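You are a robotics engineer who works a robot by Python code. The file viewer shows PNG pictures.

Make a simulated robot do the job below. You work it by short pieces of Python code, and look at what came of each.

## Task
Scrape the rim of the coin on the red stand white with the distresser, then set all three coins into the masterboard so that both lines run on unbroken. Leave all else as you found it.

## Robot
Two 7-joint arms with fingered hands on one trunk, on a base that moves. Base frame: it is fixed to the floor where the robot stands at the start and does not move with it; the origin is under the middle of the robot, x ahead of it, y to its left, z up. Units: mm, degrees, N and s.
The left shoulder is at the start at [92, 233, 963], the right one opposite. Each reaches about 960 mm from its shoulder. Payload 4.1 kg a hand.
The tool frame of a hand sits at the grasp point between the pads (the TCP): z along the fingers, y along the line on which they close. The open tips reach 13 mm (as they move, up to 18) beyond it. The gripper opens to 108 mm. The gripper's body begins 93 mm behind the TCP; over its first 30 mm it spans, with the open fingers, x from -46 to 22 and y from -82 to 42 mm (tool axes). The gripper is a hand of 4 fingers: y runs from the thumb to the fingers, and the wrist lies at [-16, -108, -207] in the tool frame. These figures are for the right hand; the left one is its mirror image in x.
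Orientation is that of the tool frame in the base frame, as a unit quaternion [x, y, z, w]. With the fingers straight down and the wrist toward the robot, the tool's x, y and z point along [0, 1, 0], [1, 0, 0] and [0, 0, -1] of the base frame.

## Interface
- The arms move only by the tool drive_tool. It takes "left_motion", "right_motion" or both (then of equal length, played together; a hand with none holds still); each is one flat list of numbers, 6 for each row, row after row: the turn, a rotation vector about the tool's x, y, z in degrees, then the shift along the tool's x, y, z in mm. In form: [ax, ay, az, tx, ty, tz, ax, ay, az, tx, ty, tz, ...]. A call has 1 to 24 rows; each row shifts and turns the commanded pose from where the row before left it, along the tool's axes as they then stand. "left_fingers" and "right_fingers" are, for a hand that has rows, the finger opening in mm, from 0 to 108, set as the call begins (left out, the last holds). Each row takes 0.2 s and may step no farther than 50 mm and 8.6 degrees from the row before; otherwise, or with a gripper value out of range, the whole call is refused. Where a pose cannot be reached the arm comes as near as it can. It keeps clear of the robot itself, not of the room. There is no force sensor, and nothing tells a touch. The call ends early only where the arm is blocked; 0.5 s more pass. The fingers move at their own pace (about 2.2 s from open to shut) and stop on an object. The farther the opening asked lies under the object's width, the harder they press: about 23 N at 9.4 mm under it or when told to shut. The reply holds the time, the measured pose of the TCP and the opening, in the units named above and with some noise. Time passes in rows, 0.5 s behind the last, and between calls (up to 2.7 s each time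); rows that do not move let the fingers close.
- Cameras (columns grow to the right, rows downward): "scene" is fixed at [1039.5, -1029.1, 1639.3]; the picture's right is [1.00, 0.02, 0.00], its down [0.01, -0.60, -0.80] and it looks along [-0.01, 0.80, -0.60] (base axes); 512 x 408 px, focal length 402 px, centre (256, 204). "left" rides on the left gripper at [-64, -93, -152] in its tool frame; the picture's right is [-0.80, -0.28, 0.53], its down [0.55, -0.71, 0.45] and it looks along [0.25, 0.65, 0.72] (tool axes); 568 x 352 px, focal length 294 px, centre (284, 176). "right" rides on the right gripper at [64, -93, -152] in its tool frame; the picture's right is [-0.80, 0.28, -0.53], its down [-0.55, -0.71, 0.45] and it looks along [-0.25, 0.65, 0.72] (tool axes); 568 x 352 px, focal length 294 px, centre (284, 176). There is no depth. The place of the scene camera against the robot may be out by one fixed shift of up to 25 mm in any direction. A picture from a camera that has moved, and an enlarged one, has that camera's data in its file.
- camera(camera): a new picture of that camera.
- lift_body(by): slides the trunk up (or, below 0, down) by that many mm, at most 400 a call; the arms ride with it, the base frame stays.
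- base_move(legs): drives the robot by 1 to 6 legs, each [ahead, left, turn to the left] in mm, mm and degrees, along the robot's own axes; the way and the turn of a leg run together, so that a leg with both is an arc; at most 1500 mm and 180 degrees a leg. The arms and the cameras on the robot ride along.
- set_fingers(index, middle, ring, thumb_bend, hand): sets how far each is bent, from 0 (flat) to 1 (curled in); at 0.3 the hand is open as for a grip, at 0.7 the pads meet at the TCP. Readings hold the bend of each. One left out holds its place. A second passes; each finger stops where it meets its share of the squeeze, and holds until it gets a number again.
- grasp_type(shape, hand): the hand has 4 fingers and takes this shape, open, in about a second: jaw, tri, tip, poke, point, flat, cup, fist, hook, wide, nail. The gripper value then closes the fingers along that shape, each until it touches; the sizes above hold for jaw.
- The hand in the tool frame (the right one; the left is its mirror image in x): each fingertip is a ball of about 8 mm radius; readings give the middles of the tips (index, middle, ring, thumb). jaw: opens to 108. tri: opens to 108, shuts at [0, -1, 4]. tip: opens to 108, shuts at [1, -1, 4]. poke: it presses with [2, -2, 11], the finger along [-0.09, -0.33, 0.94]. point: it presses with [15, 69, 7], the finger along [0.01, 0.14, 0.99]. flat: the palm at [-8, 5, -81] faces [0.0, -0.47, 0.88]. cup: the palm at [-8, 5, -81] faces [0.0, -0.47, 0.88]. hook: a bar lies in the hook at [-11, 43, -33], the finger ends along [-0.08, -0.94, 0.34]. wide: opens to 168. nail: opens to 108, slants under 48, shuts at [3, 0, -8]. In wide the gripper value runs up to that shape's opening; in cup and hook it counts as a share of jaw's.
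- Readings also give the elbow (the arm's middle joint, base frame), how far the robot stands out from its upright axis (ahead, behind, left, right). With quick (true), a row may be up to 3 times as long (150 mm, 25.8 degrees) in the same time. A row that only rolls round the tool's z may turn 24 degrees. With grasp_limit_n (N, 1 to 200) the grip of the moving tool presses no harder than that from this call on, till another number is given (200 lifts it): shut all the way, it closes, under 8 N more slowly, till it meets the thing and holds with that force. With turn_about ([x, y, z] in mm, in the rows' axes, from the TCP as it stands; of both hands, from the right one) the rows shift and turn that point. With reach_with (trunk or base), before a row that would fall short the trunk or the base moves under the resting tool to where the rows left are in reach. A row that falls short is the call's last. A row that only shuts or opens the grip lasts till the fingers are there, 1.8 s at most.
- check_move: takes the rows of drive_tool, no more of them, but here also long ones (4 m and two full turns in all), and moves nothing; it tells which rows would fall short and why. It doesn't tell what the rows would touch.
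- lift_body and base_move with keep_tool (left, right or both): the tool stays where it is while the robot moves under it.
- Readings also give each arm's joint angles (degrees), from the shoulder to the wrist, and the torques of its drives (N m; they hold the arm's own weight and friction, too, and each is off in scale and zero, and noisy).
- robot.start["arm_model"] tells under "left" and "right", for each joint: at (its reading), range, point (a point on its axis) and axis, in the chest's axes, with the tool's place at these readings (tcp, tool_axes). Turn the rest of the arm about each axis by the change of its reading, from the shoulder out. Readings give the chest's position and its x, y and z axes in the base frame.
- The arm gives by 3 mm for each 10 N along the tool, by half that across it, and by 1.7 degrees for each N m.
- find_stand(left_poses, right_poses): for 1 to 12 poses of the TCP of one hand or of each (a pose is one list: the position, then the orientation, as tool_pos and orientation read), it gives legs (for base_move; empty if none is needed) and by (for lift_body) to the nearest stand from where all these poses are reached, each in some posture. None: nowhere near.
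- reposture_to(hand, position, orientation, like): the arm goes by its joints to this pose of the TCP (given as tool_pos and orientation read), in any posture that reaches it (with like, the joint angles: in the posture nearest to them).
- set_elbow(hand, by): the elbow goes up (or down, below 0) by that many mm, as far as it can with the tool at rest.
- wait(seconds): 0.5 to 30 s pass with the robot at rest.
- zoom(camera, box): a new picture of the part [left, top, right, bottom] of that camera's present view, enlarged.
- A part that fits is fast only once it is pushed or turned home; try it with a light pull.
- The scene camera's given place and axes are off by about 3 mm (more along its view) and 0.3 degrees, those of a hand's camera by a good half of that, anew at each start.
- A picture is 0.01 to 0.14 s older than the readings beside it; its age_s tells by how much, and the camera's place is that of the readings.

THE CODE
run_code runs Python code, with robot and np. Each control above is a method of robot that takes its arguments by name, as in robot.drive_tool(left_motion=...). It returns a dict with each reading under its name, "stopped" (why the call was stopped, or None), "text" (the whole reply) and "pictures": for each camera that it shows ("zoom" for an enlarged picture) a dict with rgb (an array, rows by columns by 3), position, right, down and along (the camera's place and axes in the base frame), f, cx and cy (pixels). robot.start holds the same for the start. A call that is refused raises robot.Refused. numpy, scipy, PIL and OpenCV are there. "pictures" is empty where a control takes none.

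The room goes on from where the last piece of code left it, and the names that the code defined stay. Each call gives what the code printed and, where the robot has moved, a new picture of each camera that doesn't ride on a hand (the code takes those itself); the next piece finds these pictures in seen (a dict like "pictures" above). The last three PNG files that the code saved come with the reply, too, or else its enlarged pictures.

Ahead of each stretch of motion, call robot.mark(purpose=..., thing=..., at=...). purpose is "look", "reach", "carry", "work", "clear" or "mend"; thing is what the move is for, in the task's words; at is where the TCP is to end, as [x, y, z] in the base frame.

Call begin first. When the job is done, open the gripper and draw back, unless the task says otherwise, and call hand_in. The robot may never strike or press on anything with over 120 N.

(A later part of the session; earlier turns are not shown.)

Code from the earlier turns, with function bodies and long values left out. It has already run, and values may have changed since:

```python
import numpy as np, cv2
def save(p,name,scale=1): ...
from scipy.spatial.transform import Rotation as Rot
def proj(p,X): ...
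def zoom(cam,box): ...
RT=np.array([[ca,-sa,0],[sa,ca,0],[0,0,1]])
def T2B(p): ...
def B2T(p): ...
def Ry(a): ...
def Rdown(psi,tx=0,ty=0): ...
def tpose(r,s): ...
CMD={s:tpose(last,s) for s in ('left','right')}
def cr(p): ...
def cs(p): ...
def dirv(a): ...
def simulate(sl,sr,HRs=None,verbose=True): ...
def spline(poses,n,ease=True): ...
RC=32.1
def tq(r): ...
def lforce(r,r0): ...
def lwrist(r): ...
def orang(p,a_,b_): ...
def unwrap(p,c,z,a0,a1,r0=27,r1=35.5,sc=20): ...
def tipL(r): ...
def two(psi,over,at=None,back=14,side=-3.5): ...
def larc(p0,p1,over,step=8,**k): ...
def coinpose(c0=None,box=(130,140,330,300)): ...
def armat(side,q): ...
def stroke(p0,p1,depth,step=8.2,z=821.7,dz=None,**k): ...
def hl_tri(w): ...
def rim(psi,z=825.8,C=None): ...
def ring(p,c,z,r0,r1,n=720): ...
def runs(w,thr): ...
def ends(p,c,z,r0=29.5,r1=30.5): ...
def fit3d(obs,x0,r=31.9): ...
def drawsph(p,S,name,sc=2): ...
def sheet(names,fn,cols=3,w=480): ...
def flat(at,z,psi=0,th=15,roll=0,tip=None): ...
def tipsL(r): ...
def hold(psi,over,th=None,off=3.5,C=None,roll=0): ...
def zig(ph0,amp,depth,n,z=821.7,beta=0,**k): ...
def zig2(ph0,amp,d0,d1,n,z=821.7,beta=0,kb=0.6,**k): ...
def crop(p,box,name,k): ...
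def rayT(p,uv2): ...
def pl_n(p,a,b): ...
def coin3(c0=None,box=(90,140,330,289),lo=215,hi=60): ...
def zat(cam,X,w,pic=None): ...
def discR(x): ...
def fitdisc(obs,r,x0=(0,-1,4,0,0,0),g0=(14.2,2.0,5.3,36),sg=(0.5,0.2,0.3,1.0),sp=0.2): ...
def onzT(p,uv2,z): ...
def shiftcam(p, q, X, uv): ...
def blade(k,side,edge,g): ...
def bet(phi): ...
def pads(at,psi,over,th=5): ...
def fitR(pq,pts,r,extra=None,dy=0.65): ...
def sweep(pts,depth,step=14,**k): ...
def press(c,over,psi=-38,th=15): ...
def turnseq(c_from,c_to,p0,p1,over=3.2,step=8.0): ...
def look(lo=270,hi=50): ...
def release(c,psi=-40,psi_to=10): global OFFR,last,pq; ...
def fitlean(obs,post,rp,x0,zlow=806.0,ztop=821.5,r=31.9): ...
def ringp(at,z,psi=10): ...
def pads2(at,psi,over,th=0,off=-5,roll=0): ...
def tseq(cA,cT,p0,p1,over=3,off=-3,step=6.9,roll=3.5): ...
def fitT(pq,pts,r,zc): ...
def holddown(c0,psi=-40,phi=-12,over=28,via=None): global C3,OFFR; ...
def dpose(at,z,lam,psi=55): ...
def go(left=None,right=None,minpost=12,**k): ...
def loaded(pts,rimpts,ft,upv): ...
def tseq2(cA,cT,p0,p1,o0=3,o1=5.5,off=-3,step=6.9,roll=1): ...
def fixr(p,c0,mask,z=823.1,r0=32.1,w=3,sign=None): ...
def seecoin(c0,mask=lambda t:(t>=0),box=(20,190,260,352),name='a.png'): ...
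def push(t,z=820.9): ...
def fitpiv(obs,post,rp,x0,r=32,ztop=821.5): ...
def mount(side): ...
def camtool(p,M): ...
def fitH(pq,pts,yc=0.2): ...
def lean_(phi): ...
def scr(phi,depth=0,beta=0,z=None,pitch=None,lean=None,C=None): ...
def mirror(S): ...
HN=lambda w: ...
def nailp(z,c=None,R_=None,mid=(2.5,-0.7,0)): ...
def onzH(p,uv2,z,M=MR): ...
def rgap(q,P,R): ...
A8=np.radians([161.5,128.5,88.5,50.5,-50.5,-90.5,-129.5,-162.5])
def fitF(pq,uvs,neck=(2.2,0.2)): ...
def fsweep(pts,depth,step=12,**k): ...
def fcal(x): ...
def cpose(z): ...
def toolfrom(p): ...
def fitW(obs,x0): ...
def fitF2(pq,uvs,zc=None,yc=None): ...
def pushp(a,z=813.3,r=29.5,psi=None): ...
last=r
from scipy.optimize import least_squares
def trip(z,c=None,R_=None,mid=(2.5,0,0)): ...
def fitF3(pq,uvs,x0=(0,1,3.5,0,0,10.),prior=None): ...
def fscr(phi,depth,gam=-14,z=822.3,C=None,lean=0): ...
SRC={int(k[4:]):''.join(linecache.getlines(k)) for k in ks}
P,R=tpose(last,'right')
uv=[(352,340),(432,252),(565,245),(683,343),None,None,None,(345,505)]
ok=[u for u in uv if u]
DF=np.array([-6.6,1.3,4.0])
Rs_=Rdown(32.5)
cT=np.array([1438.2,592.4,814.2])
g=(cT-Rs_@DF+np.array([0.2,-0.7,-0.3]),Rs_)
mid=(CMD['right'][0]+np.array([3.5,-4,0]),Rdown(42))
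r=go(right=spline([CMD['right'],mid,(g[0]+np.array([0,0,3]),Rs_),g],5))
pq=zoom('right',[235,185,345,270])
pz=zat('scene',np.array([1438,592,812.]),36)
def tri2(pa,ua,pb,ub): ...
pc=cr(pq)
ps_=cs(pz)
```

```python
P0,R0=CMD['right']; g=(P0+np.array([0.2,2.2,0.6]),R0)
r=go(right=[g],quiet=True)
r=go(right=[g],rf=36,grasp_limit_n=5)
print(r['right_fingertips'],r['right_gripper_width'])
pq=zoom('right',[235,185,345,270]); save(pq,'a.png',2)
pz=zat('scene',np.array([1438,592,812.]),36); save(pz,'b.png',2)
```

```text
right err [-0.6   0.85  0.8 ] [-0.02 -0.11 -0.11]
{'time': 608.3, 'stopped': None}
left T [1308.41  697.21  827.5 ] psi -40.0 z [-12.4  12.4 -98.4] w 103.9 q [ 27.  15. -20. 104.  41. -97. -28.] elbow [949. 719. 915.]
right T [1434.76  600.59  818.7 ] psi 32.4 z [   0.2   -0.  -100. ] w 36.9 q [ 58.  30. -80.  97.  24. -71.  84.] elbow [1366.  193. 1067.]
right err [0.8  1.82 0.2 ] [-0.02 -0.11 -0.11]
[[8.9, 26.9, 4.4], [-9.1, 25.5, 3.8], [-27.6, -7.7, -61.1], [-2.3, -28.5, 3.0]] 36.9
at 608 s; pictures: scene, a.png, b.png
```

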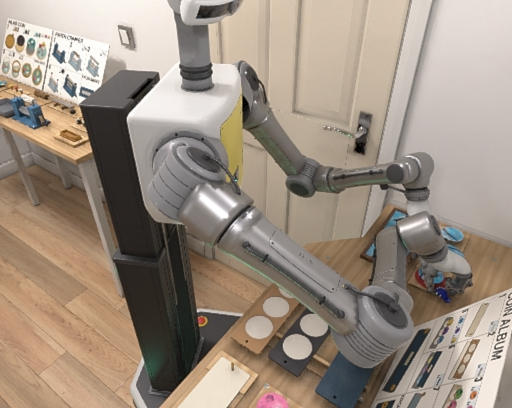

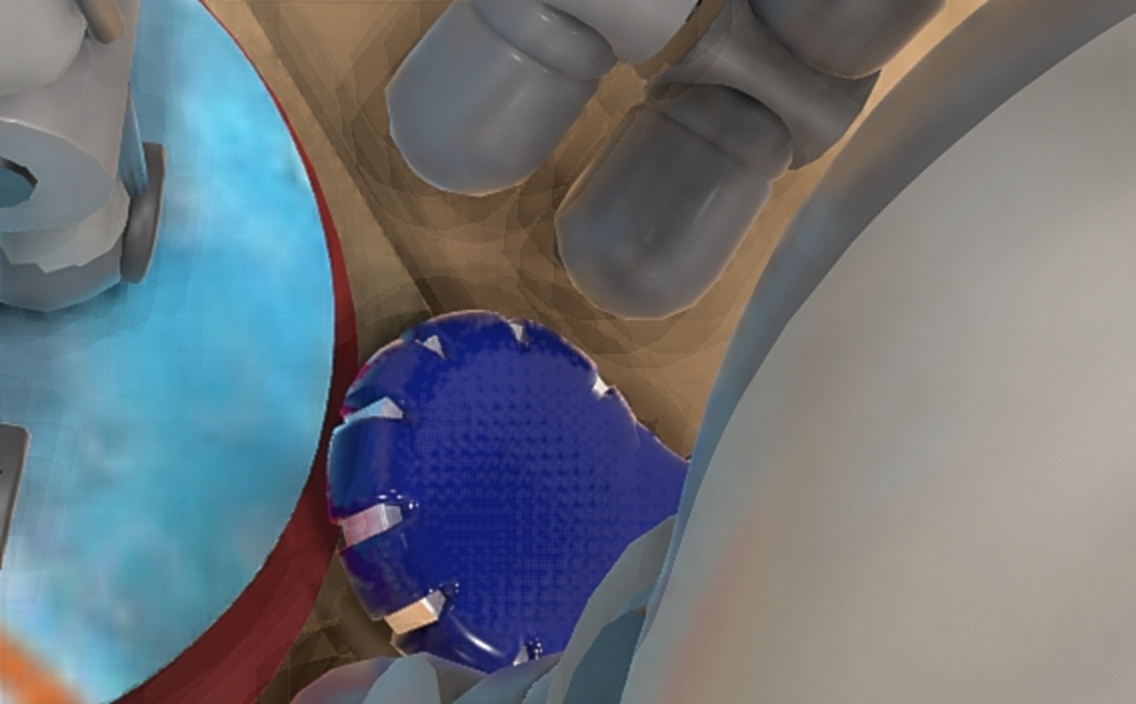

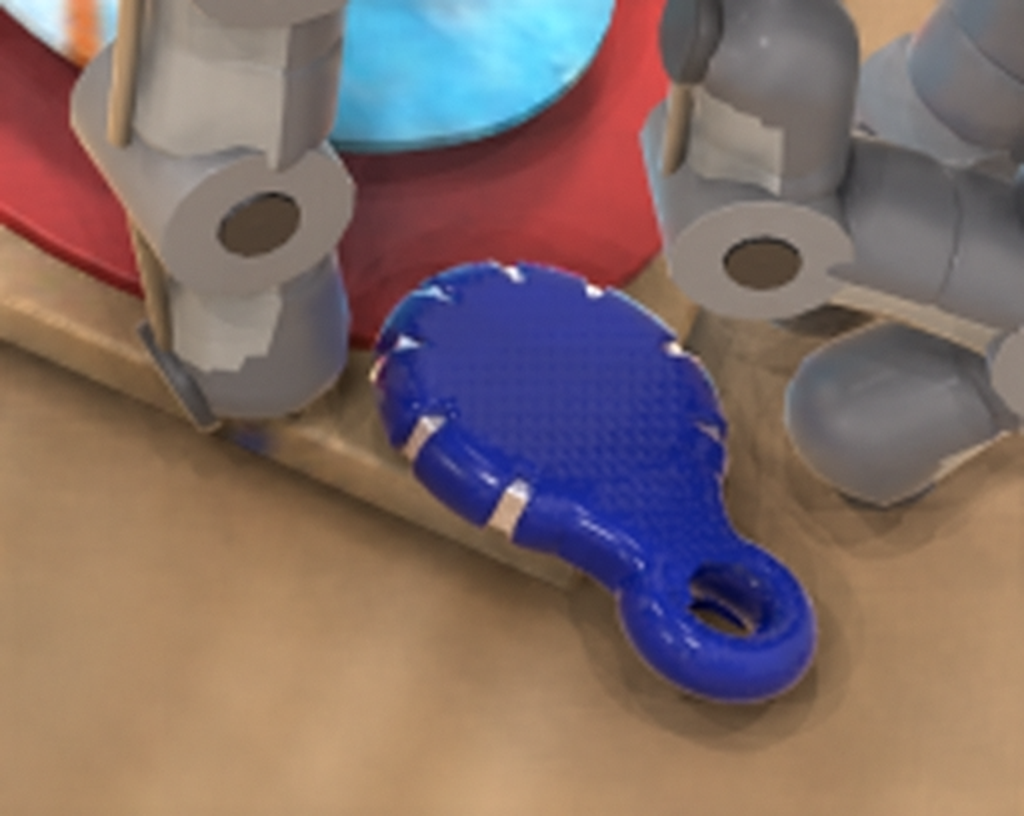

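```python
pc=cr(pq); ps_=cs(pz); Xs=[]
for ua,ub in [((388,409),(512,272)),((434,345),(595,291)),((517,331),(676,349)),((600,386),(708,430)),((392,515),(435,293)),((436,601),(406,343))]:
    X,e=tri2(pc,ua,ps_,ub); Xs.append(X); print(X.round(1),round(e,1))
Xs=np.array(Xs); s=least_squares(lambda c:np.linalg.norm(Xs[:,:2]-c[:2],axis=1)-13.1,[1437,593]); print(s.x)
A=np.c_[Xs[:,:2]-s.x,np.ones(len(Xs))]; print('plane',np.linalg.lstsq(A,Xs[:,2],rcond=None)[0])
e_=onzT(ps_,(730,594),812); print(e_,np.degrees(np.arctan2(*(e_[:2]-s.x[:2])[::-1])).round(1),np.degrees(np.arctan2(*(Xs[:,:2]-s.x).T[::-1])).round())
for e in [(620,610),(818,622)]: print(onzT(ps_,e,810))
P,R=tpose(last,'right'); print('in hand',R.T@(np.r_[s.x,809.5]-P))
```

```text
[1431.   607.4  813.4] 0.2
[1438.   609.7  813.3] 0.1
[1446.1  607.1  813.1] 0.0
[1451.1  599.6  812.4] 0.0
[1426.   600.4  813.7] 0.0
[1425.6  593.2  813.3] 0.2
[1438.38  596.54]
plane [ -0.04   0.03 812.94]
[1457.98  581.61  812.  ] -37.3 [ 124.   92.   54.   14.  163. -165.]
[1450.36  575.94  810.  ]
[1465.39  584.97  810.  ]
in hand [-5.34  0.87  9.21]
at 608 s; pictures: none, as the robot has not moved
```

```python
DC=np.array([1438.4,596.5,809.4]); Rg=Rdown(53.8)
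g=trip(812.7,mid=(17.6,-2.0,0)); g=(g[0]+np.array([0.2,-0.9,0]),g[1])
HR20=mirror(hl_tri(37))
P0,R0=CMD['right']
via=(g[0]+np.array([-2,2,7.5]),Rdown(51))
robot.mark(purpose='reach',thing='distresser',at=list(T2B(g[0])))
r=go(right=spline([CMD['right'],(P0*0.5+via[0]*0.5+np.array([0,0,1.5]),Rdown(42)),via,g],6))
P,R=tpose(r,'right'); tp=P+np.array(r['right_fingertips'])@R.T; print(tp.round(1),'disc in hand',(R.T@(DC-P)).round(1))
pq=zoom('right',[200,180,330,280]); save(pq,'a.png',2)
pz=zat('scene',np.array([1445,588,812.]),40); save(pz,'b.png',2)
```

```text
least gap hands 35.0 right to wall/poster 107.0 53.0 right elbow z 1070.0
{'time': 609.9, 'stopped': None}
left T [1308.63  697.24  827.8 ] psi -39.9 z [-12.1  12.4 -98.5] w 103.9 q [ 27.  15. -20. 104.  41. -97. -28.] elbow [948. 715. 913.]
right T [1455.1   586.53  811.4 ] psi 53.6 z [  -0.    -0.8 -100. ] w 36.2 q [ 60.  36. -82.  96.  32. -52.  63.] elbow [1380.  159. 1092.]
right err [ 1.11 -0.29 -1.3 ] [-0.46  0.01 -0.18]
[[1463.1  612.8  807.4]
 [1477.5  601.6  807.5]
 [1472.1  564.3  872.3]
 [1441.3  563.7  808.2]] disc in hand [19.4 -1.9  1.9]
at 610 s; pictures: scene, a.png, b.png
```

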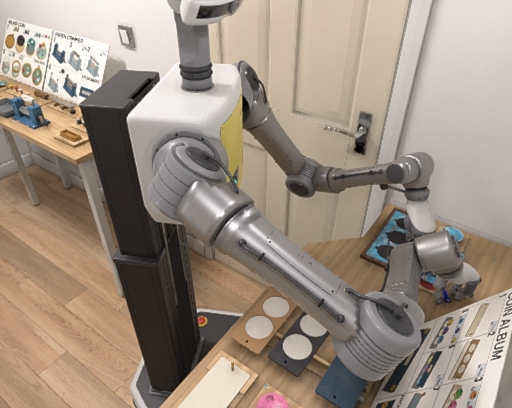

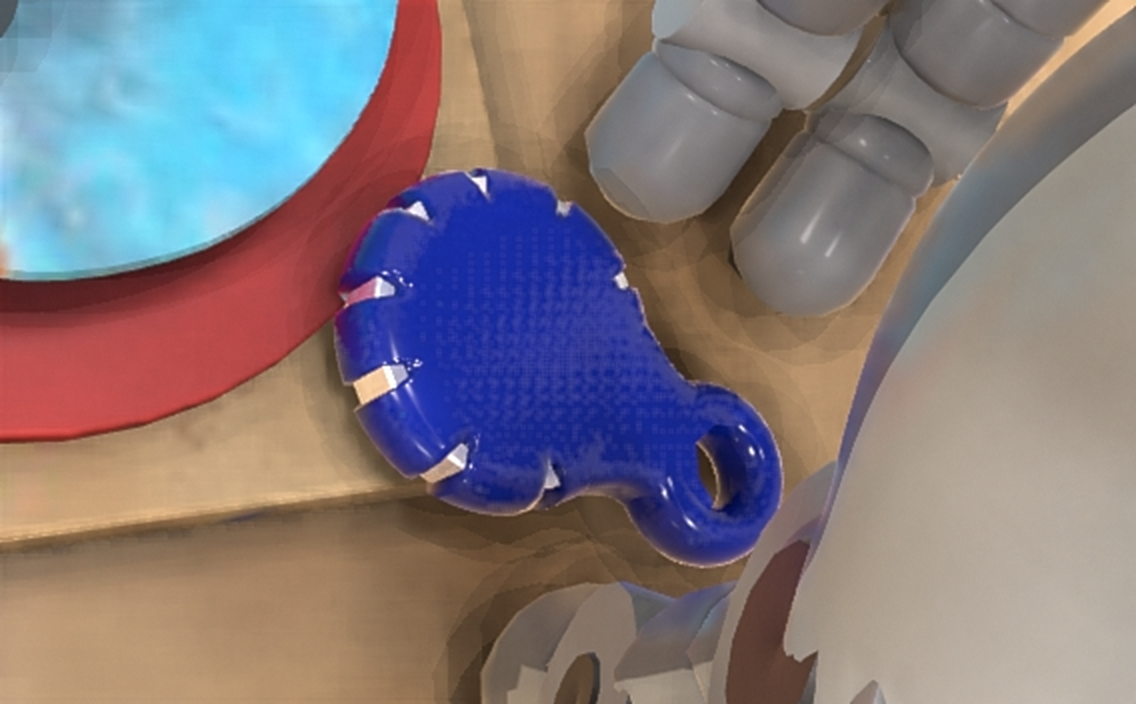

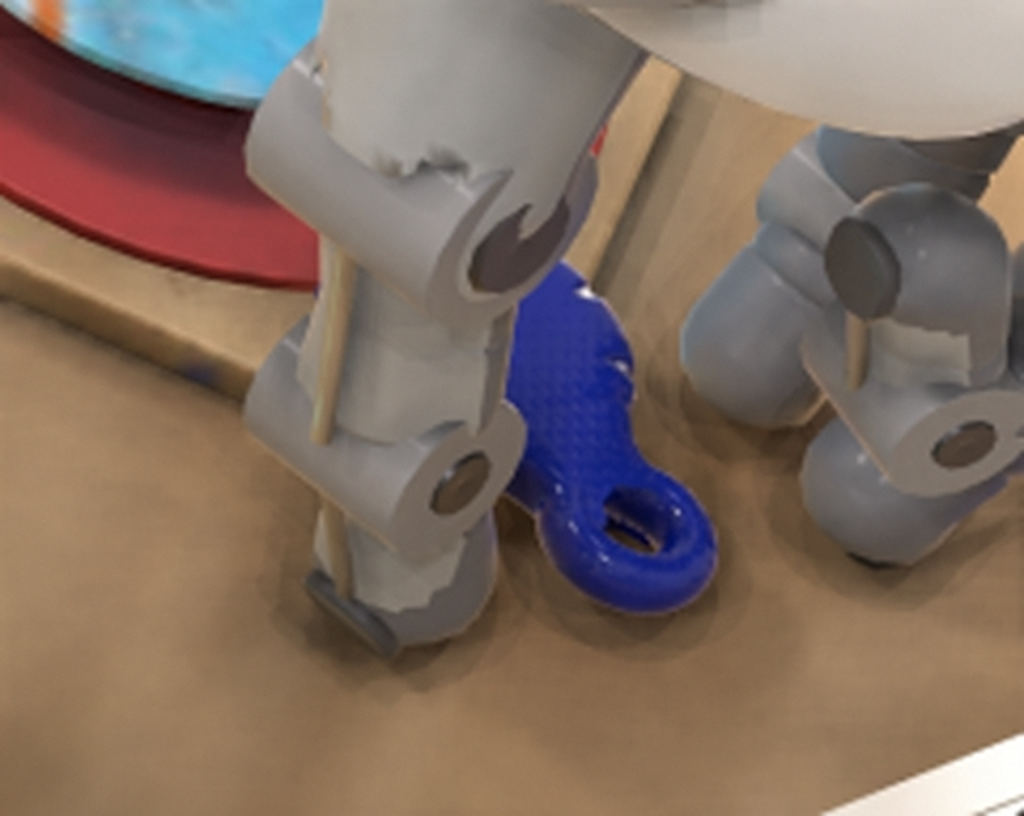

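```python
uv=[(417,211),(480,183),(564,208),(621,281),(552,475),(458,458),(396,375),(381,288)]
x=fitF3(pq,uv,x0=(19,-2,3,0,0,0.))
pc=cr(pq); Bp=np.array([onzT(pc,e,812.9) for e in uv]); s=least_squares(lambda c:np.linalg.norm(Bp[:,:2]-c[:2],axis=1)-c[2],[1437,593,13]); print(s.x.round(1))
P,R=tpose(last,'right'); print((R.T@(np.r_[s.x[:2],810]-P)).round(1),'eyelet',(R.T@(onzT(pc,(718,462),811.3)-P)).round(1))
Pc,Rc_=toolfrom(pc); print(Pc,P)
```

```text
centre [15.8 -2.5  2.5] rot [-0.6  5.5 -1.2] res 1.4
[1439.   597.    13.2]
[19.2 -1.1  1.3] eyelet [-4.5 -1.1  0.1]
[1451.46  589.11  814.94] [1455.1   586.53  811.4 ]
at 610 s; pictures: none, as the robot has not moved
```

```python
P0,R0=CMD['right']; g=(P0+R0@np.array([2.0,0.8,0])+np.array([0,0,1.1]),R0)
r=go(right=[g],quiet=True)
r=go(right=[g],rf=0,grasp_limit_n=10)
print(r['right_fingertips'],r['right_gripper_width'],r['right_bend'])
P,R=tpose(r,'right'); tp=P+np.array(r['right_fingertips'])@R.T; print(tp.round(1))
pq=zoom('right',[200,180,330,280]); save(pq,'a.png',2)
pz=zat('scene',np.array([1445,588,812.]),40); save(pz,'b.png',2)
```

```text
right err [0.52 1.3  1.1 ] [-0.46 -0.11 -0.34]
{'time': 611.8, 'stopped': None}
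left T [1308.61  697.1   827.6 ] psi -40.0 z [-12.4  12.4 -98.4] w 103.9 q [ 27.  15. -20. 104.  41. -97. -28.] elbow [947. 722. 911.]
right T [1453.38  590.09  815.2 ] psi 53.5 z [   0.2   -0.8 -100. ] w 7.4 q [ 60.  36. -82.  96.  32. -53.  63.] elbow [1378.  159. 1092.]
right err [0.54 1.44 1.4 ] [-0.46 -0.11 -0.34]
[[9.8, 14.0, 4.9], [-8.9, 12.5, 4.4], [-27.1, -8.2, -60.7], [-0.3, -14.7, 3.8]] 7.4 [0.65, 0.66, 0.95, 0.67]
[[1453.9  607.1  810.2]
 [1468.   594.8  810.8]
 [1470.2  567.9  876.1]
 [1444.9  578.1  811.5]]
at 612 s; pictures: scene, a.png, b.png
```

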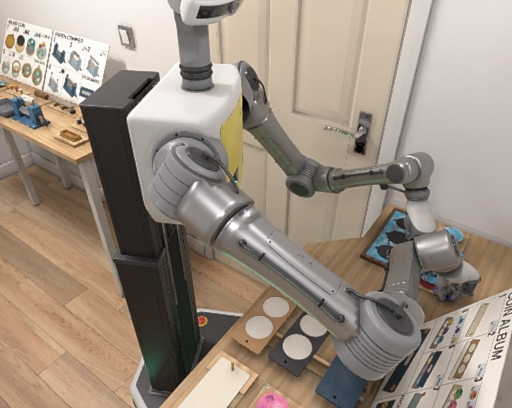

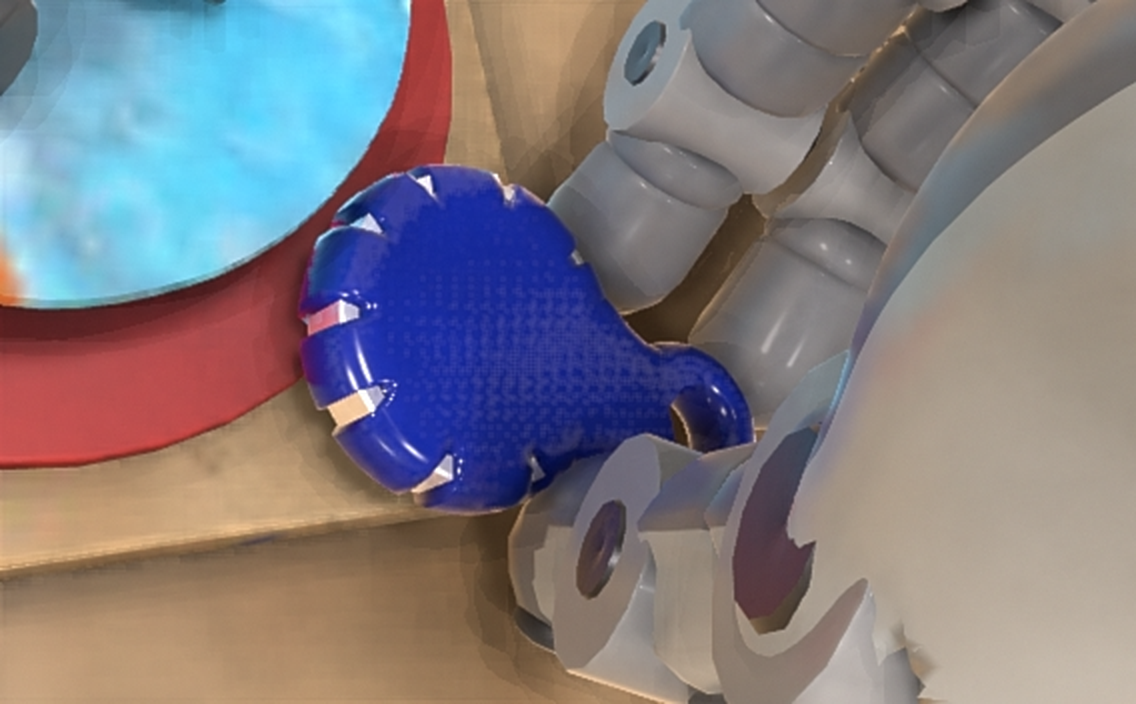

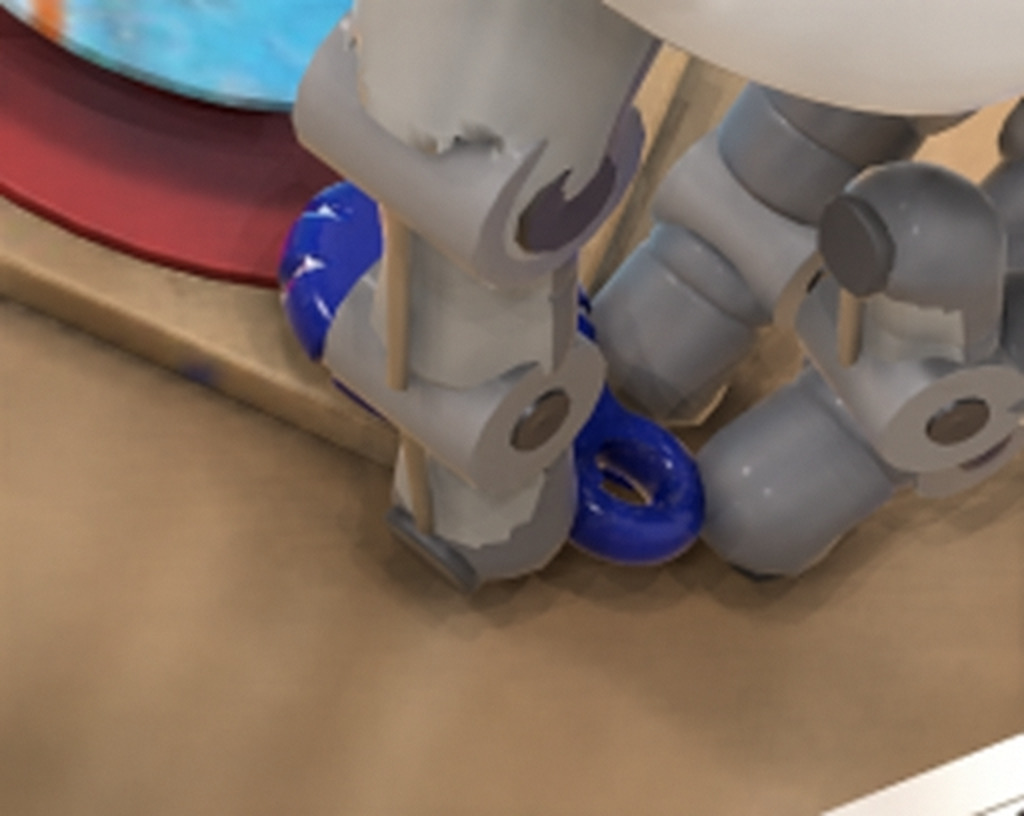

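```python
uv=[(367,225),(426,184),(508,194),(577,258),(536,467),(445,468),(374,397),(347,312)]
def fitT(obs,x0,ey=None):
    # obs: list of (picture, uv list in A8 order); pose in the right hand's frame
    P,R=tpose(last,'right')
    def pts(x):
        R_=Rot.from_rotvec(np.radians(x[3:])).as_matrix()
        L=np.c_[-13.1*np.cos(A8),13.1*np.sin(A8),np.full(8,-2.9)]; L=np.vstack([L,[-24.3,0,-2.0]])
        return (RT@(P+(x[:3]+L@R_.T)@R.T).T).T
    def f(x):
        X=pts(x); o=[]
        for p,uvs in obs:
            for i,u in enumerate(uvs):
                if u is not None: o+=list((proj(p,X[i])*2-np.array(u))/2*np.linalg.norm(X[i]-p['position'])/p['f']/0.25)
        return np.array(o)
    s=least_squares(f,x0,loss='soft_l1'); R_=Rot.from_rotvec(np.radians(s.x[3:])).as_matrix()
    print('centre',s.x[:3].round(1),'rot',s.x[3:].round(1),'res',np.abs(s.fun).max().round(1),'front dir',R_[:,0].round(2),'T',(P+R@s.x[:3]).round(1)); return s.x
x=fitT([(cr(pq),uv+[(690,412)]),(cs(pz),[None,None,None,None,None,None,(308,263),(322,211),(628,466)])],[19,-1,0,0,10,0.])
x=fitT([(cr(pq),uv+[(690,412)])],[19,-1,0,0,10,0.])
```

```text
centre [21.9 -3.7  5.4] rot [ -1.1   6.2 -11.9] res 2.1 front dir [ 0.97 -0.21 -0.11] T [1433.6  600.1  809.7]
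centre [22.  -4.   5.3] rot [ -1.2   6.6 -11.6] res 3.2 front dir [ 0.97 -0.2  -0.11] T [1433.3  599.9  809.8]
at 612 s; pictures: none, as the robot has not moved
```

```python
DF=np.array([21.9,-3.7,4.0]); C3=np.array([1397.2,631.4,823.1])
def fs2(phi,depth,psi=42,z=822.0,C=None,lean=0):
    C=C3 if C is None else C
    R_=Rdown(psi)@Ry(lean); c=C+(RC+15.2-depth)*dirv(phi); c[2]=z
    return c-R_@DF,R_
def fsw2(pts,depth,step=14,dpsi=0,psi=42,**k):
    o=[]
    for p0,p1 in zip(pts[:-1],pts[1:]):
        n=int(np.ceil(abs(p1-p0)/step)); t=np.arange(1,n+1)/n; t=0.7*t+0.3*(3*t**2-2*t**3)
        o+=[fs2(p,depth,psi=psi+dpsi*(p+37),**k) for p in p0+(p1-p0)*t]
    return o
HR20=mirror(hl_tri(14))
P0,R0=CMD['right']; g=fs2(-40,-4)
robot.mark(purpose='reach',thing='rim of the coin on the red stand',at=list(T2B(g[0])))
r=go(right=spline([CMD['right'],(P0+R0@np.array([-2.5,0,0])+np.array([0,0,4.]),R0),(g[0]+np.array([1,-1,-1.]),Rdown(45)),g],5))
print(r['right_fingertips'],r['right_gripper_width']); OFFR=tq(r)
pq=zoom('right',[200,180,330,280]); save(pq,'a.png',2)
pz=zat('scene',np.array([1430,602,820.]),45); save(pz,'b.png',2)
simulate([tpose(last,'left')],fsw2([-40,-80,5],4),HR20)
```

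```text
least gap hands 45.0 right to wall/poster 107.0 57.0 right elbow z 1083.0
{'time': 613.3, 'stopped': None}
left T [1308.55  697.19  827.6 ] psi -40.0 z [-12.4  12.4 -98.4] w 103.9 q [ 27.  15. -20. 104.  41. -97. -28.] elbow [950. 720. 915.]
right T [1451.94  586.18  826.4 ] psi 41.6 z [   0.3   -0.6 -100. ] w 8.2 q [ 59.  35. -80.  98.  28. -63.  74.] elbow [1375.  164. 1087.]
right err [-1.96  1.56  0.4 ] [-0.37 -0.19 -0.37]
[[9.9, 13.3, 4.1], [-9.2, 7.1, 3.1], [-26.6, -3.8, -70.6], [1.2, -8.3, 2.5]] 8.2
hands, Lwall, Lposter, Rwall, Rposter, eL, eR, Lelbow v,z, Relbow z, q6L, q6R
[[  33  104  176  122   74    0    0  719  914 1081  -98  -64]
 [  29  104  176  131   76    0    0  719  914 1079  -98  -65]
 [  26  104  176  140   80    0    0  719  914 1077  -98  -66]
 [  29  104  176  133   77    0    0  719  914 1078  -98  -65]
 [  32  104  176  125   74    0    0  719  914 1080  -98  -64]
 [  35  104  176  117   75    0    0  719  914 1082  -98  -63]
 [  37  104  176  111   78    0    0  719  914 1083  -98  -62]
 [  37  104  176  107   81    0    0  719  914 1084  -98  -62]
 [  32  104  176  105   81    0    0  719  914 1084  -98  -61]
 [  28  104  176  105   82    0    0  719  914 1084  -98  -61]]
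at 613 s; pictures: scene, a.png, b.png
```

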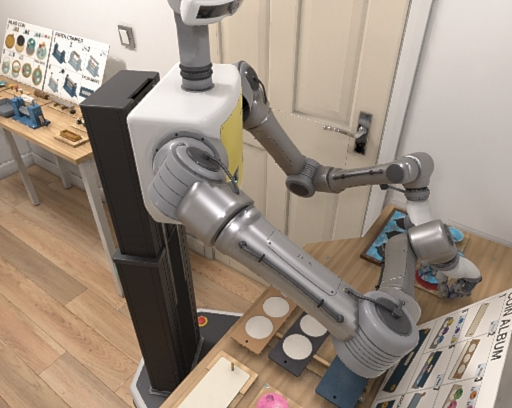

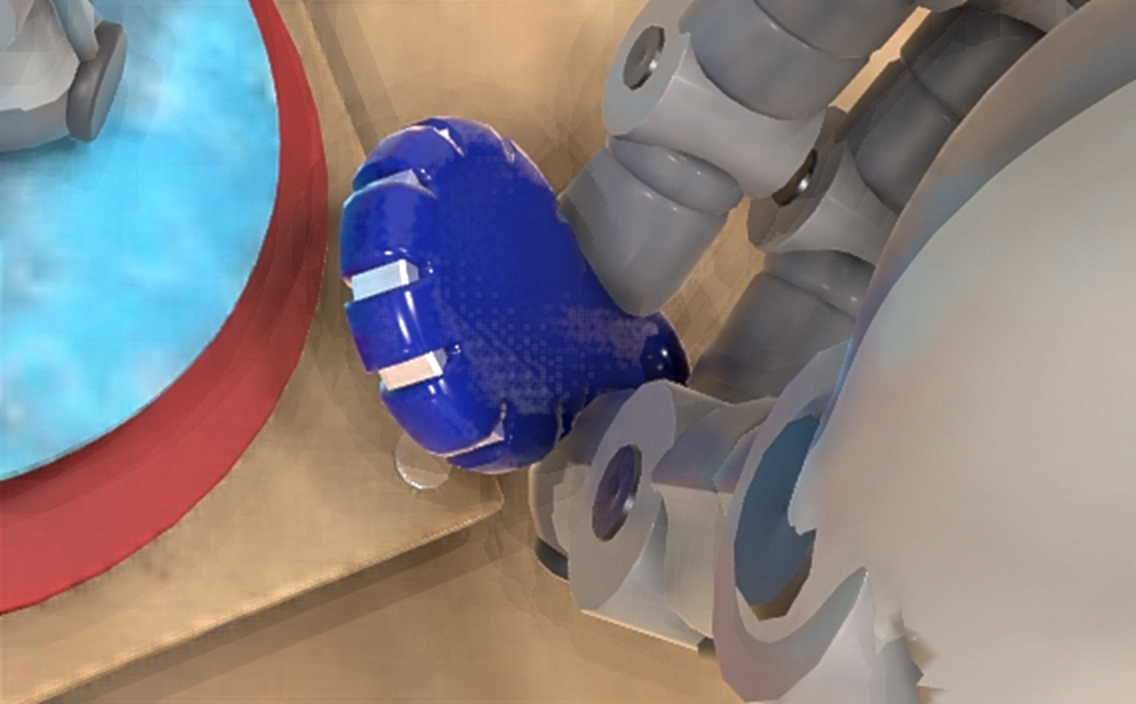

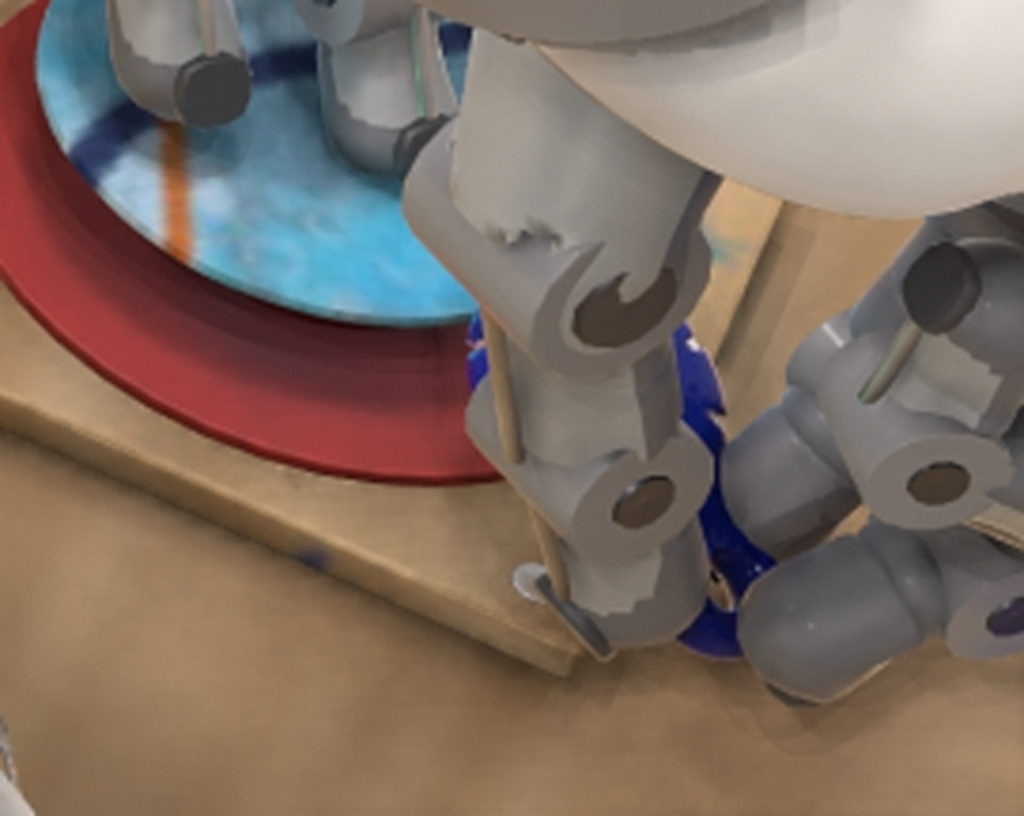

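```python
uv=[(405,180),(443,135),(507,147),None,None,(497,432),(436,364),(408,273)]
x=fitT([(cr(pq),uv+[None]),(cs(pz),[None,None,(692,343),(712,410),None,None,None,None,(727,585)])],[19,-1,0,0,30,0.])
x=fitT([(cr(pq),uv+[None])],[19,-1,0,0,30,0.])
pz2=zat('left',np.array([1440,596,822.]),80); save(pz2,'c.png',2)
pq2=zoom('right',[230,190,310,255]); save(pq2,'a.png',2)
for i in range(100,133):
    s=SRC[i]
    if 'go(' in s or 'grasp_type' in s:
        L=[l.strip() for l in s.splitlines() if ('go(' in l or 'grasp_type' in l or 'mark' in l or 'set_fingers' in l)]
        print(i,' | '.join(L)[:330])
```

```text
centre [21.4 -2.  -2.9] rot [  5.7  25.4 -20.3] res 4.0 front dir [ 0.84 -0.31 -0.44] T [1436.2  600.9  829.2]
centre [22.3 -4.5 -6.5] rot [  7.9  25.1 -18.9] res 1.2 front dir [ 0.85 -0.28 -0.44] T [1433.7  599.9  832.8]
108 robot.mark(purpose='mend',thing='distresser',at=list(T2B(land[0]))) | r=go(left=sl,right=sr,lf=W0,rf=24); print(r['left_fingertips'])
110 robot.mark(purpose='mend',thing='distresser',at=list(T2B(land[0]))) | r=go(left=sl,right=sr,lf=W0,rf=24); print(r['left_fingertips'])
111 r=go(left=seq)
113 r=go(left=line(CMD['left'],pk,3),lf=24) | r=go(left=[pk],lf=0,grasp_limit_n=5)
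114 robot.mark(purpose='carry',thing='distresser',at=list(T2B(hl[0]))) | r=go(left=[(P0+[0,0,dz_],R0_) for dz_ in (5,12,20)],grasp_limit_n=7)
116 r=go(left=sl,right=sr); print(r['left_fingertips'],r['right_fingertips'])
118 robot.mark(purpose='reach',thing='distresser',at=list(T2B(tgt[0]))) | r=go(right=line(CMD['right'],tgt,4),rf=20,grasp_limit_n=7) | r=go(right=[tgt],rf=0,grasp_limit_n=7); print(r['left_fingertips'],r['right_fingertips'])
119 robot.mark(purpose='clear',thing='distresser',at=list(T2B(back[0]))) | r=go(left=[CMD['left']]*2+line(CMD['left'],(P0+R0_@np.array([3,0,-2]),R0_),1)+line((P0+R0_@np.array([3,0,-2]),R0_),back,3),lf=36)
121 r=robot.grasp_type(shape='point',hand='left'); last=r; print(r['left_fingertips'],r['right_fingertips'],r['right_gripper_width'])
122 robot.mark(purpose='carry',thing='distresser',at=list(T2B(st[0]))) | r=go(left=sl,right=sr,grasp_limit_n=10); print(r['left_fingertips'],r['right_fingertips'])
123 robot.mark(purpose='work',thing='distresser',at=list(T2B(seq[-1][0]))) | r=go(right=seq,grasp_limit_n=9); print(r['right_fingertips'],force('right',r,rF))
128 robot.mark(purpose='mend',thing='coin on the red stand',at=list(T2B(sl[-1][0]))) | rF=last; r=go(left=sl,right=sr,grasp_limit_n=16); print(r['left_fingertips'],r['right_fingertips'],force('left',r,rF))
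131 robot.mark(purpose='reach',thing='rim of the coin on the red stand',at=list(T2B(a5[0]))) | r=go(left=sl,right=sr); print(r['left_fingertips'],r['right_fingertips'],force('left',r,rF))
at 613 s; pictures: c.png, a.png
```

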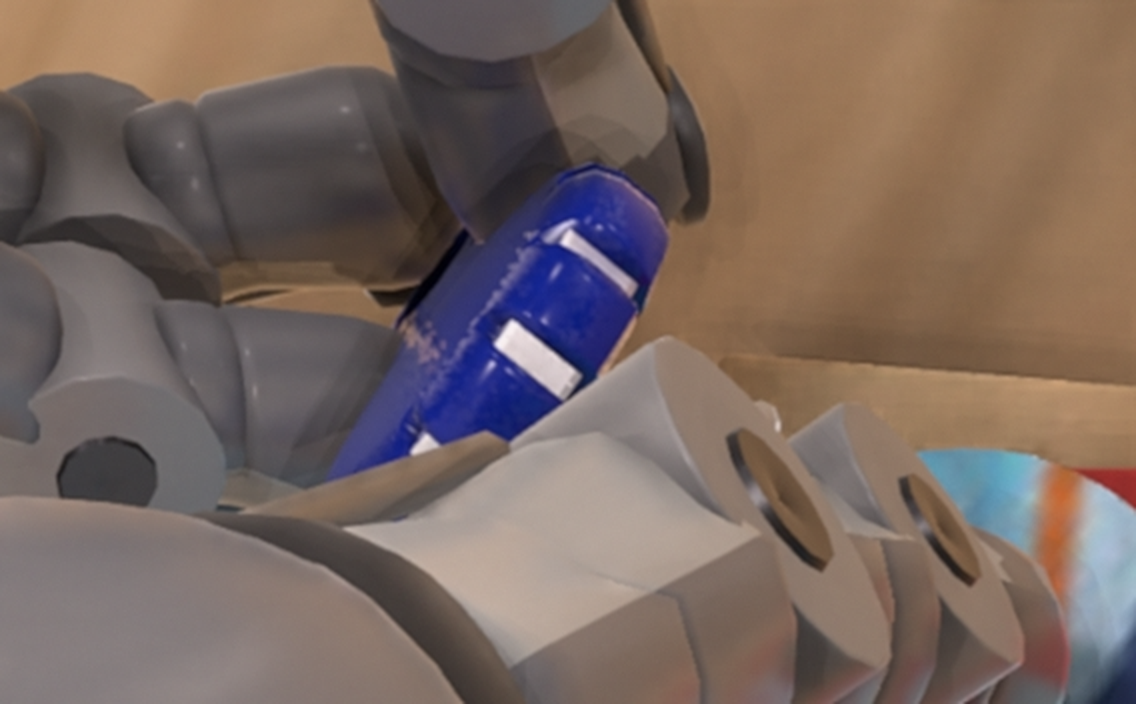

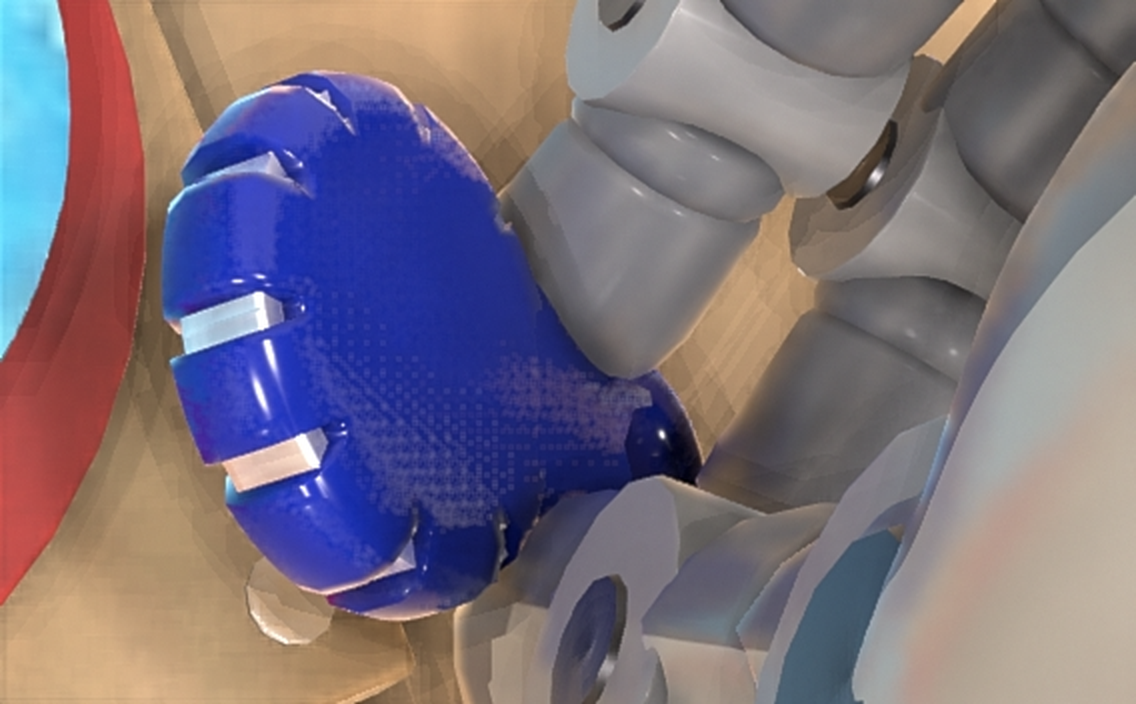

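```python
PIV=np.array([5.5,2.5,3.3]); AX=np.array([8.7,21.6,0.]); AX/=np.linalg.norm(AX)
def pv(phi,rad,z,lam=0,gam=-21,C=None):
    # pivot (neck) at radius rad, azimuth phi, height z; lam>0 tips the front down
    C=C3 if C is None else C
    R_=Rdown(phi+90+gam)@Rot.from_rotvec(-AX*np.radians(lam)).as_matrix(); c=C+rad*dirv(phi); c[2]=z
    return c-R_@PIV,R_
Ft=np.array([33.3,-7,-14.4])
for lam in (12,15,20):
    P_,R_=pv(0,60,811,lam); print(lam,(P_+R_@Ft).round(1),(P_+np.array(last['right_fingertips'])@R_.T).round(0).tolist())
for lam in (12,18):
    print(lam); o=simulate([tpose(last,'left')],[pv(p_,60,811,lam) for p_ in (-45,-35,-25,-15,-5,5,15,25)],HR20)
```

```text
12 [1424.8  632.4  822.2] [[1457.0, 643.0, 810.0], [1472.0, 630.0, 814.0], [1469.0, 614.0, 889.0], [1457.0, 620.0, 812.0]]
15 [1424.3  632.4  820.5] [[1457.0, 643.0, 810.0], [1472.0, 630.0, 815.0], [1465.0, 614.0, 889.0], [1457.0, 620.0, 812.0]]
20 [1423.6  632.4  817.6] [[1457.0, 643.0, 810.0], [1472.0, 630.0, 816.0], [1458.0, 614.0, 890.0], [1457.0, 620.0, 812.0]]
12
hands, Lwall, Lposter, Rwall, Rposter, eL, eR, Lelbow v,z, Relbow z, q6L, q6R
[[  20  104  176  137  102    0    0  719  914 1060  -98  -86]
 [  30  104  176  132  100    0    0  719  914 1071  -98  -77]
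 [  33  104  176  126   99    0    0  719  914 1081  -98  -68]
 [  32  104  176  122   89    0    0  719  914 1093  -98  -58]
 [  27  104  176  121   76    0    0  719  914 1105  -98  -48]
 [  23  104  176  122   62    0    0  719  914 1121  -98  -38]
 [  20  104  176  125   51    0    0  719  914 1143  -98  -28]
 [  17  104  176  114   44    0    0  719  914 1176  -98  -16]]
18
hands, Lwall, Lposter, Rwall, Rposter, eL, eR, Lelbow v,z, Relbow z, q6L, q6R
[[  13  104  176  141  106    0    0  719  914 1061  -98  -90]
 [  24  104  176  136  103    0    0  719  914 1071  -98  -81]
 [  27  104  176  131  101    0    0  719  914 1082  -98  -72]
 [  29  104  176  127  100    0    0  719  914 1093  -98  -62]
 [  24  104  176  126   88    0    0  719  914 1104  -98  -51]
 [  20  104  176  128   74    0    0  719  914 1117  -98  -41]
 [  17  104  176  132   60    0    0  719  914 1133  -98  -30]
 [  15  104  176  132   49    0    0  719  914 1154  -98  -18]]
at 613 s; pictures: none, as the robot has not moved
```

```python
for lam in (29,45,60):
    print(lam); o=simulate([tpose(last,'left')],[pv(p_,63,824+(lam-29)*0.5,lam) for p_ in (-40,-30,-20,-10,0,10,20)],HR20)
DF=np.array([21.9,-3.3,-5.1]); FD=np.array([0.85,-0.29,-0.44])
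for lam in (26,29,32):
    P_,R_=pv(-15,66,823,lam); print(lam,(P_+R_@DF).round(1),(R_@FD).round(2),(R_@np.array([0.40,-0.2,0.89])).round(2))
```

```text
29
hands, Lwall, Lposter, Rwall, Rposter, eL, eR, Lelbow v,z, Relbow z, q6L, q6R
[[  20  104  176  144  111    0    0  719  914 1071  -98  -94]
 [  25  104  176  140  107    0    0  719  914 1082  -98  -85]
 [  28  104  176  135  105    0    0  719  914 1094  -98  -75]
 [  27  104  176  132  104    0    0  719  914 1104  -98  -65]
 [  23  104  176  132  101    0    0  719  914 1114  -98  -53]
 [  19  104  176  134   86    0    0  719  914 1122  -98  -42]
 [  13  104  176  139   68    0    0  719  914 1129  -98  -30]]
45
hands, Lwall, Lposter, Rwall, Rposter, eL, eR, Lelbow v,z, Relbow z, q6L, q6R
[[  -4  104  176  149  127    0    0  719  914 1070  -98 -103]
 [   4  104  176  143  119    0    0  719  914 1083  -98  -95]
 [   8  104  176  138  115    0    0  719  914 1097  -98  -86]
 [   7  104  176  135  113    0    0  719  914 1111  -98  -76]
 [   6  104  176  135  113    0    0  719  914 1123  -98  -65]
 [   4  104  176  137  103    0    0  719  914 1132  -98  -54]
 [   0  104  176  142   80    0    0  719  914 1135  -98  -41]]
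60
hands, Lwall, Lposter, Rwall, Rposter, eL, eR, Lelbow v,z, Relbow z, q6L, q6R
[[ -23  104  176  152  129    0    0  719  914 1066  -98 -109]
 [ -18  104  176  146  134    0    0  719  914 1079  -98 -103]
 [ -14  104  176  141  127    0    0  719  914 1095  -98  -95]
 [ -12  104  176  139  124    0    0  719  914 1111  -98  -87]
 [ -12  104  176  139  125    0    0  719  914 1128  -98  -78]
 [ -12  104  176  141  108    0    0  719  914 1143  -98  -68]
 [ -12  104  176  145   82    0    0  719  914 1157  -98  -59]]
26 [1442.4  619.7  822.9] [-0.96  0.29  0.  ] [-0.02 -0.03 -1.  ]
29 [1442.4  619.7  821.9] [-0.96  0.29 -0.05] [ 0.03 -0.05 -0.99]
32 [1442.5  619.7  820.9] [-0.95  0.29 -0.1 ] [ 0.08 -0.06 -0.99]
at 613 s; pictures: none, as the robot has not moved
```

```python
def fl(phi,depth,phio=-20,lam=30,z=823.0,C=None):
    C=C3 if C is None else C
    R_=pv(phio,60,820,lam)[1]; c=C+(RC+15.2-depth)*dirv(phi); c[2]=z
    return c-R_@DF,R_
def flsw(pts,depth,step=14,k_=0.0,**k):
    o=[]
    for p0,p1 in zip(pts[:-1],pts[1:]):
        n=int(np.ceil(abs(p1-p0)/step)); t=np.arange(1,n+1)/n; t=0.7*t+0.3*(3*t**2-2*t**3)
        o+=[fl(p,depth,phio=-20+k_*(p+20),**k) for p in p0+(p1-p0)*t]
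    return o
seq=spline([CMD['right'],fl(-30,-7,phio=-24,lam=15,z=827),fl(-22,-4.5)],7)
robot.mark(purpose='reach',thing='rim of the coin on the red stand',at=list(T2B(seq[-1][0])))
r=go(right=seq)
print(r['right_fingertips'],r['right_gripper_width']); OFFR=tq(r)
pq=zoom('right',[200,170,330,270]); save(pq,'a.png',2)
pz=zat('scene',np.array([1435,615,822.]),45); save(pz,'b.png',2)
pz2=zat('left',np.array([1435,615,822.]),90); save(pz2,'c.png',2)
```

```text
least gap hands 47.0 right to wall/poster 111.0 73.0 right elbow z 1081.0
{'time': 615.2, 'stopped': None}
left T [1308.17  696.68  826.4 ] psi -40.0 z [-12.4  12.4 -98.4] w 103.9 q [ 27.  15. -20. 104.  41. -97. -28.] elbow [950. 719. 913.]
right T [1463.62  601.85  830.9 ] psi 51.4 z [ 47.5 -17.1 -86.3] w 6.1 q [ 62.  27. -92.  93.   7. -76.  72.] elbow [1368.  221. 1083.]
right err [0.02 1.62 1.54] [-0.33 -0.23 -0.35]
[[9.2, 12.6, 5.0], [-9.2, 7.7, 3.7], [-27.7, -5.7, -69.5], [0.9, -11.2, 3.4]] 6.1
at 615 s; pictures: scene, a.png, b.png, c.png
```

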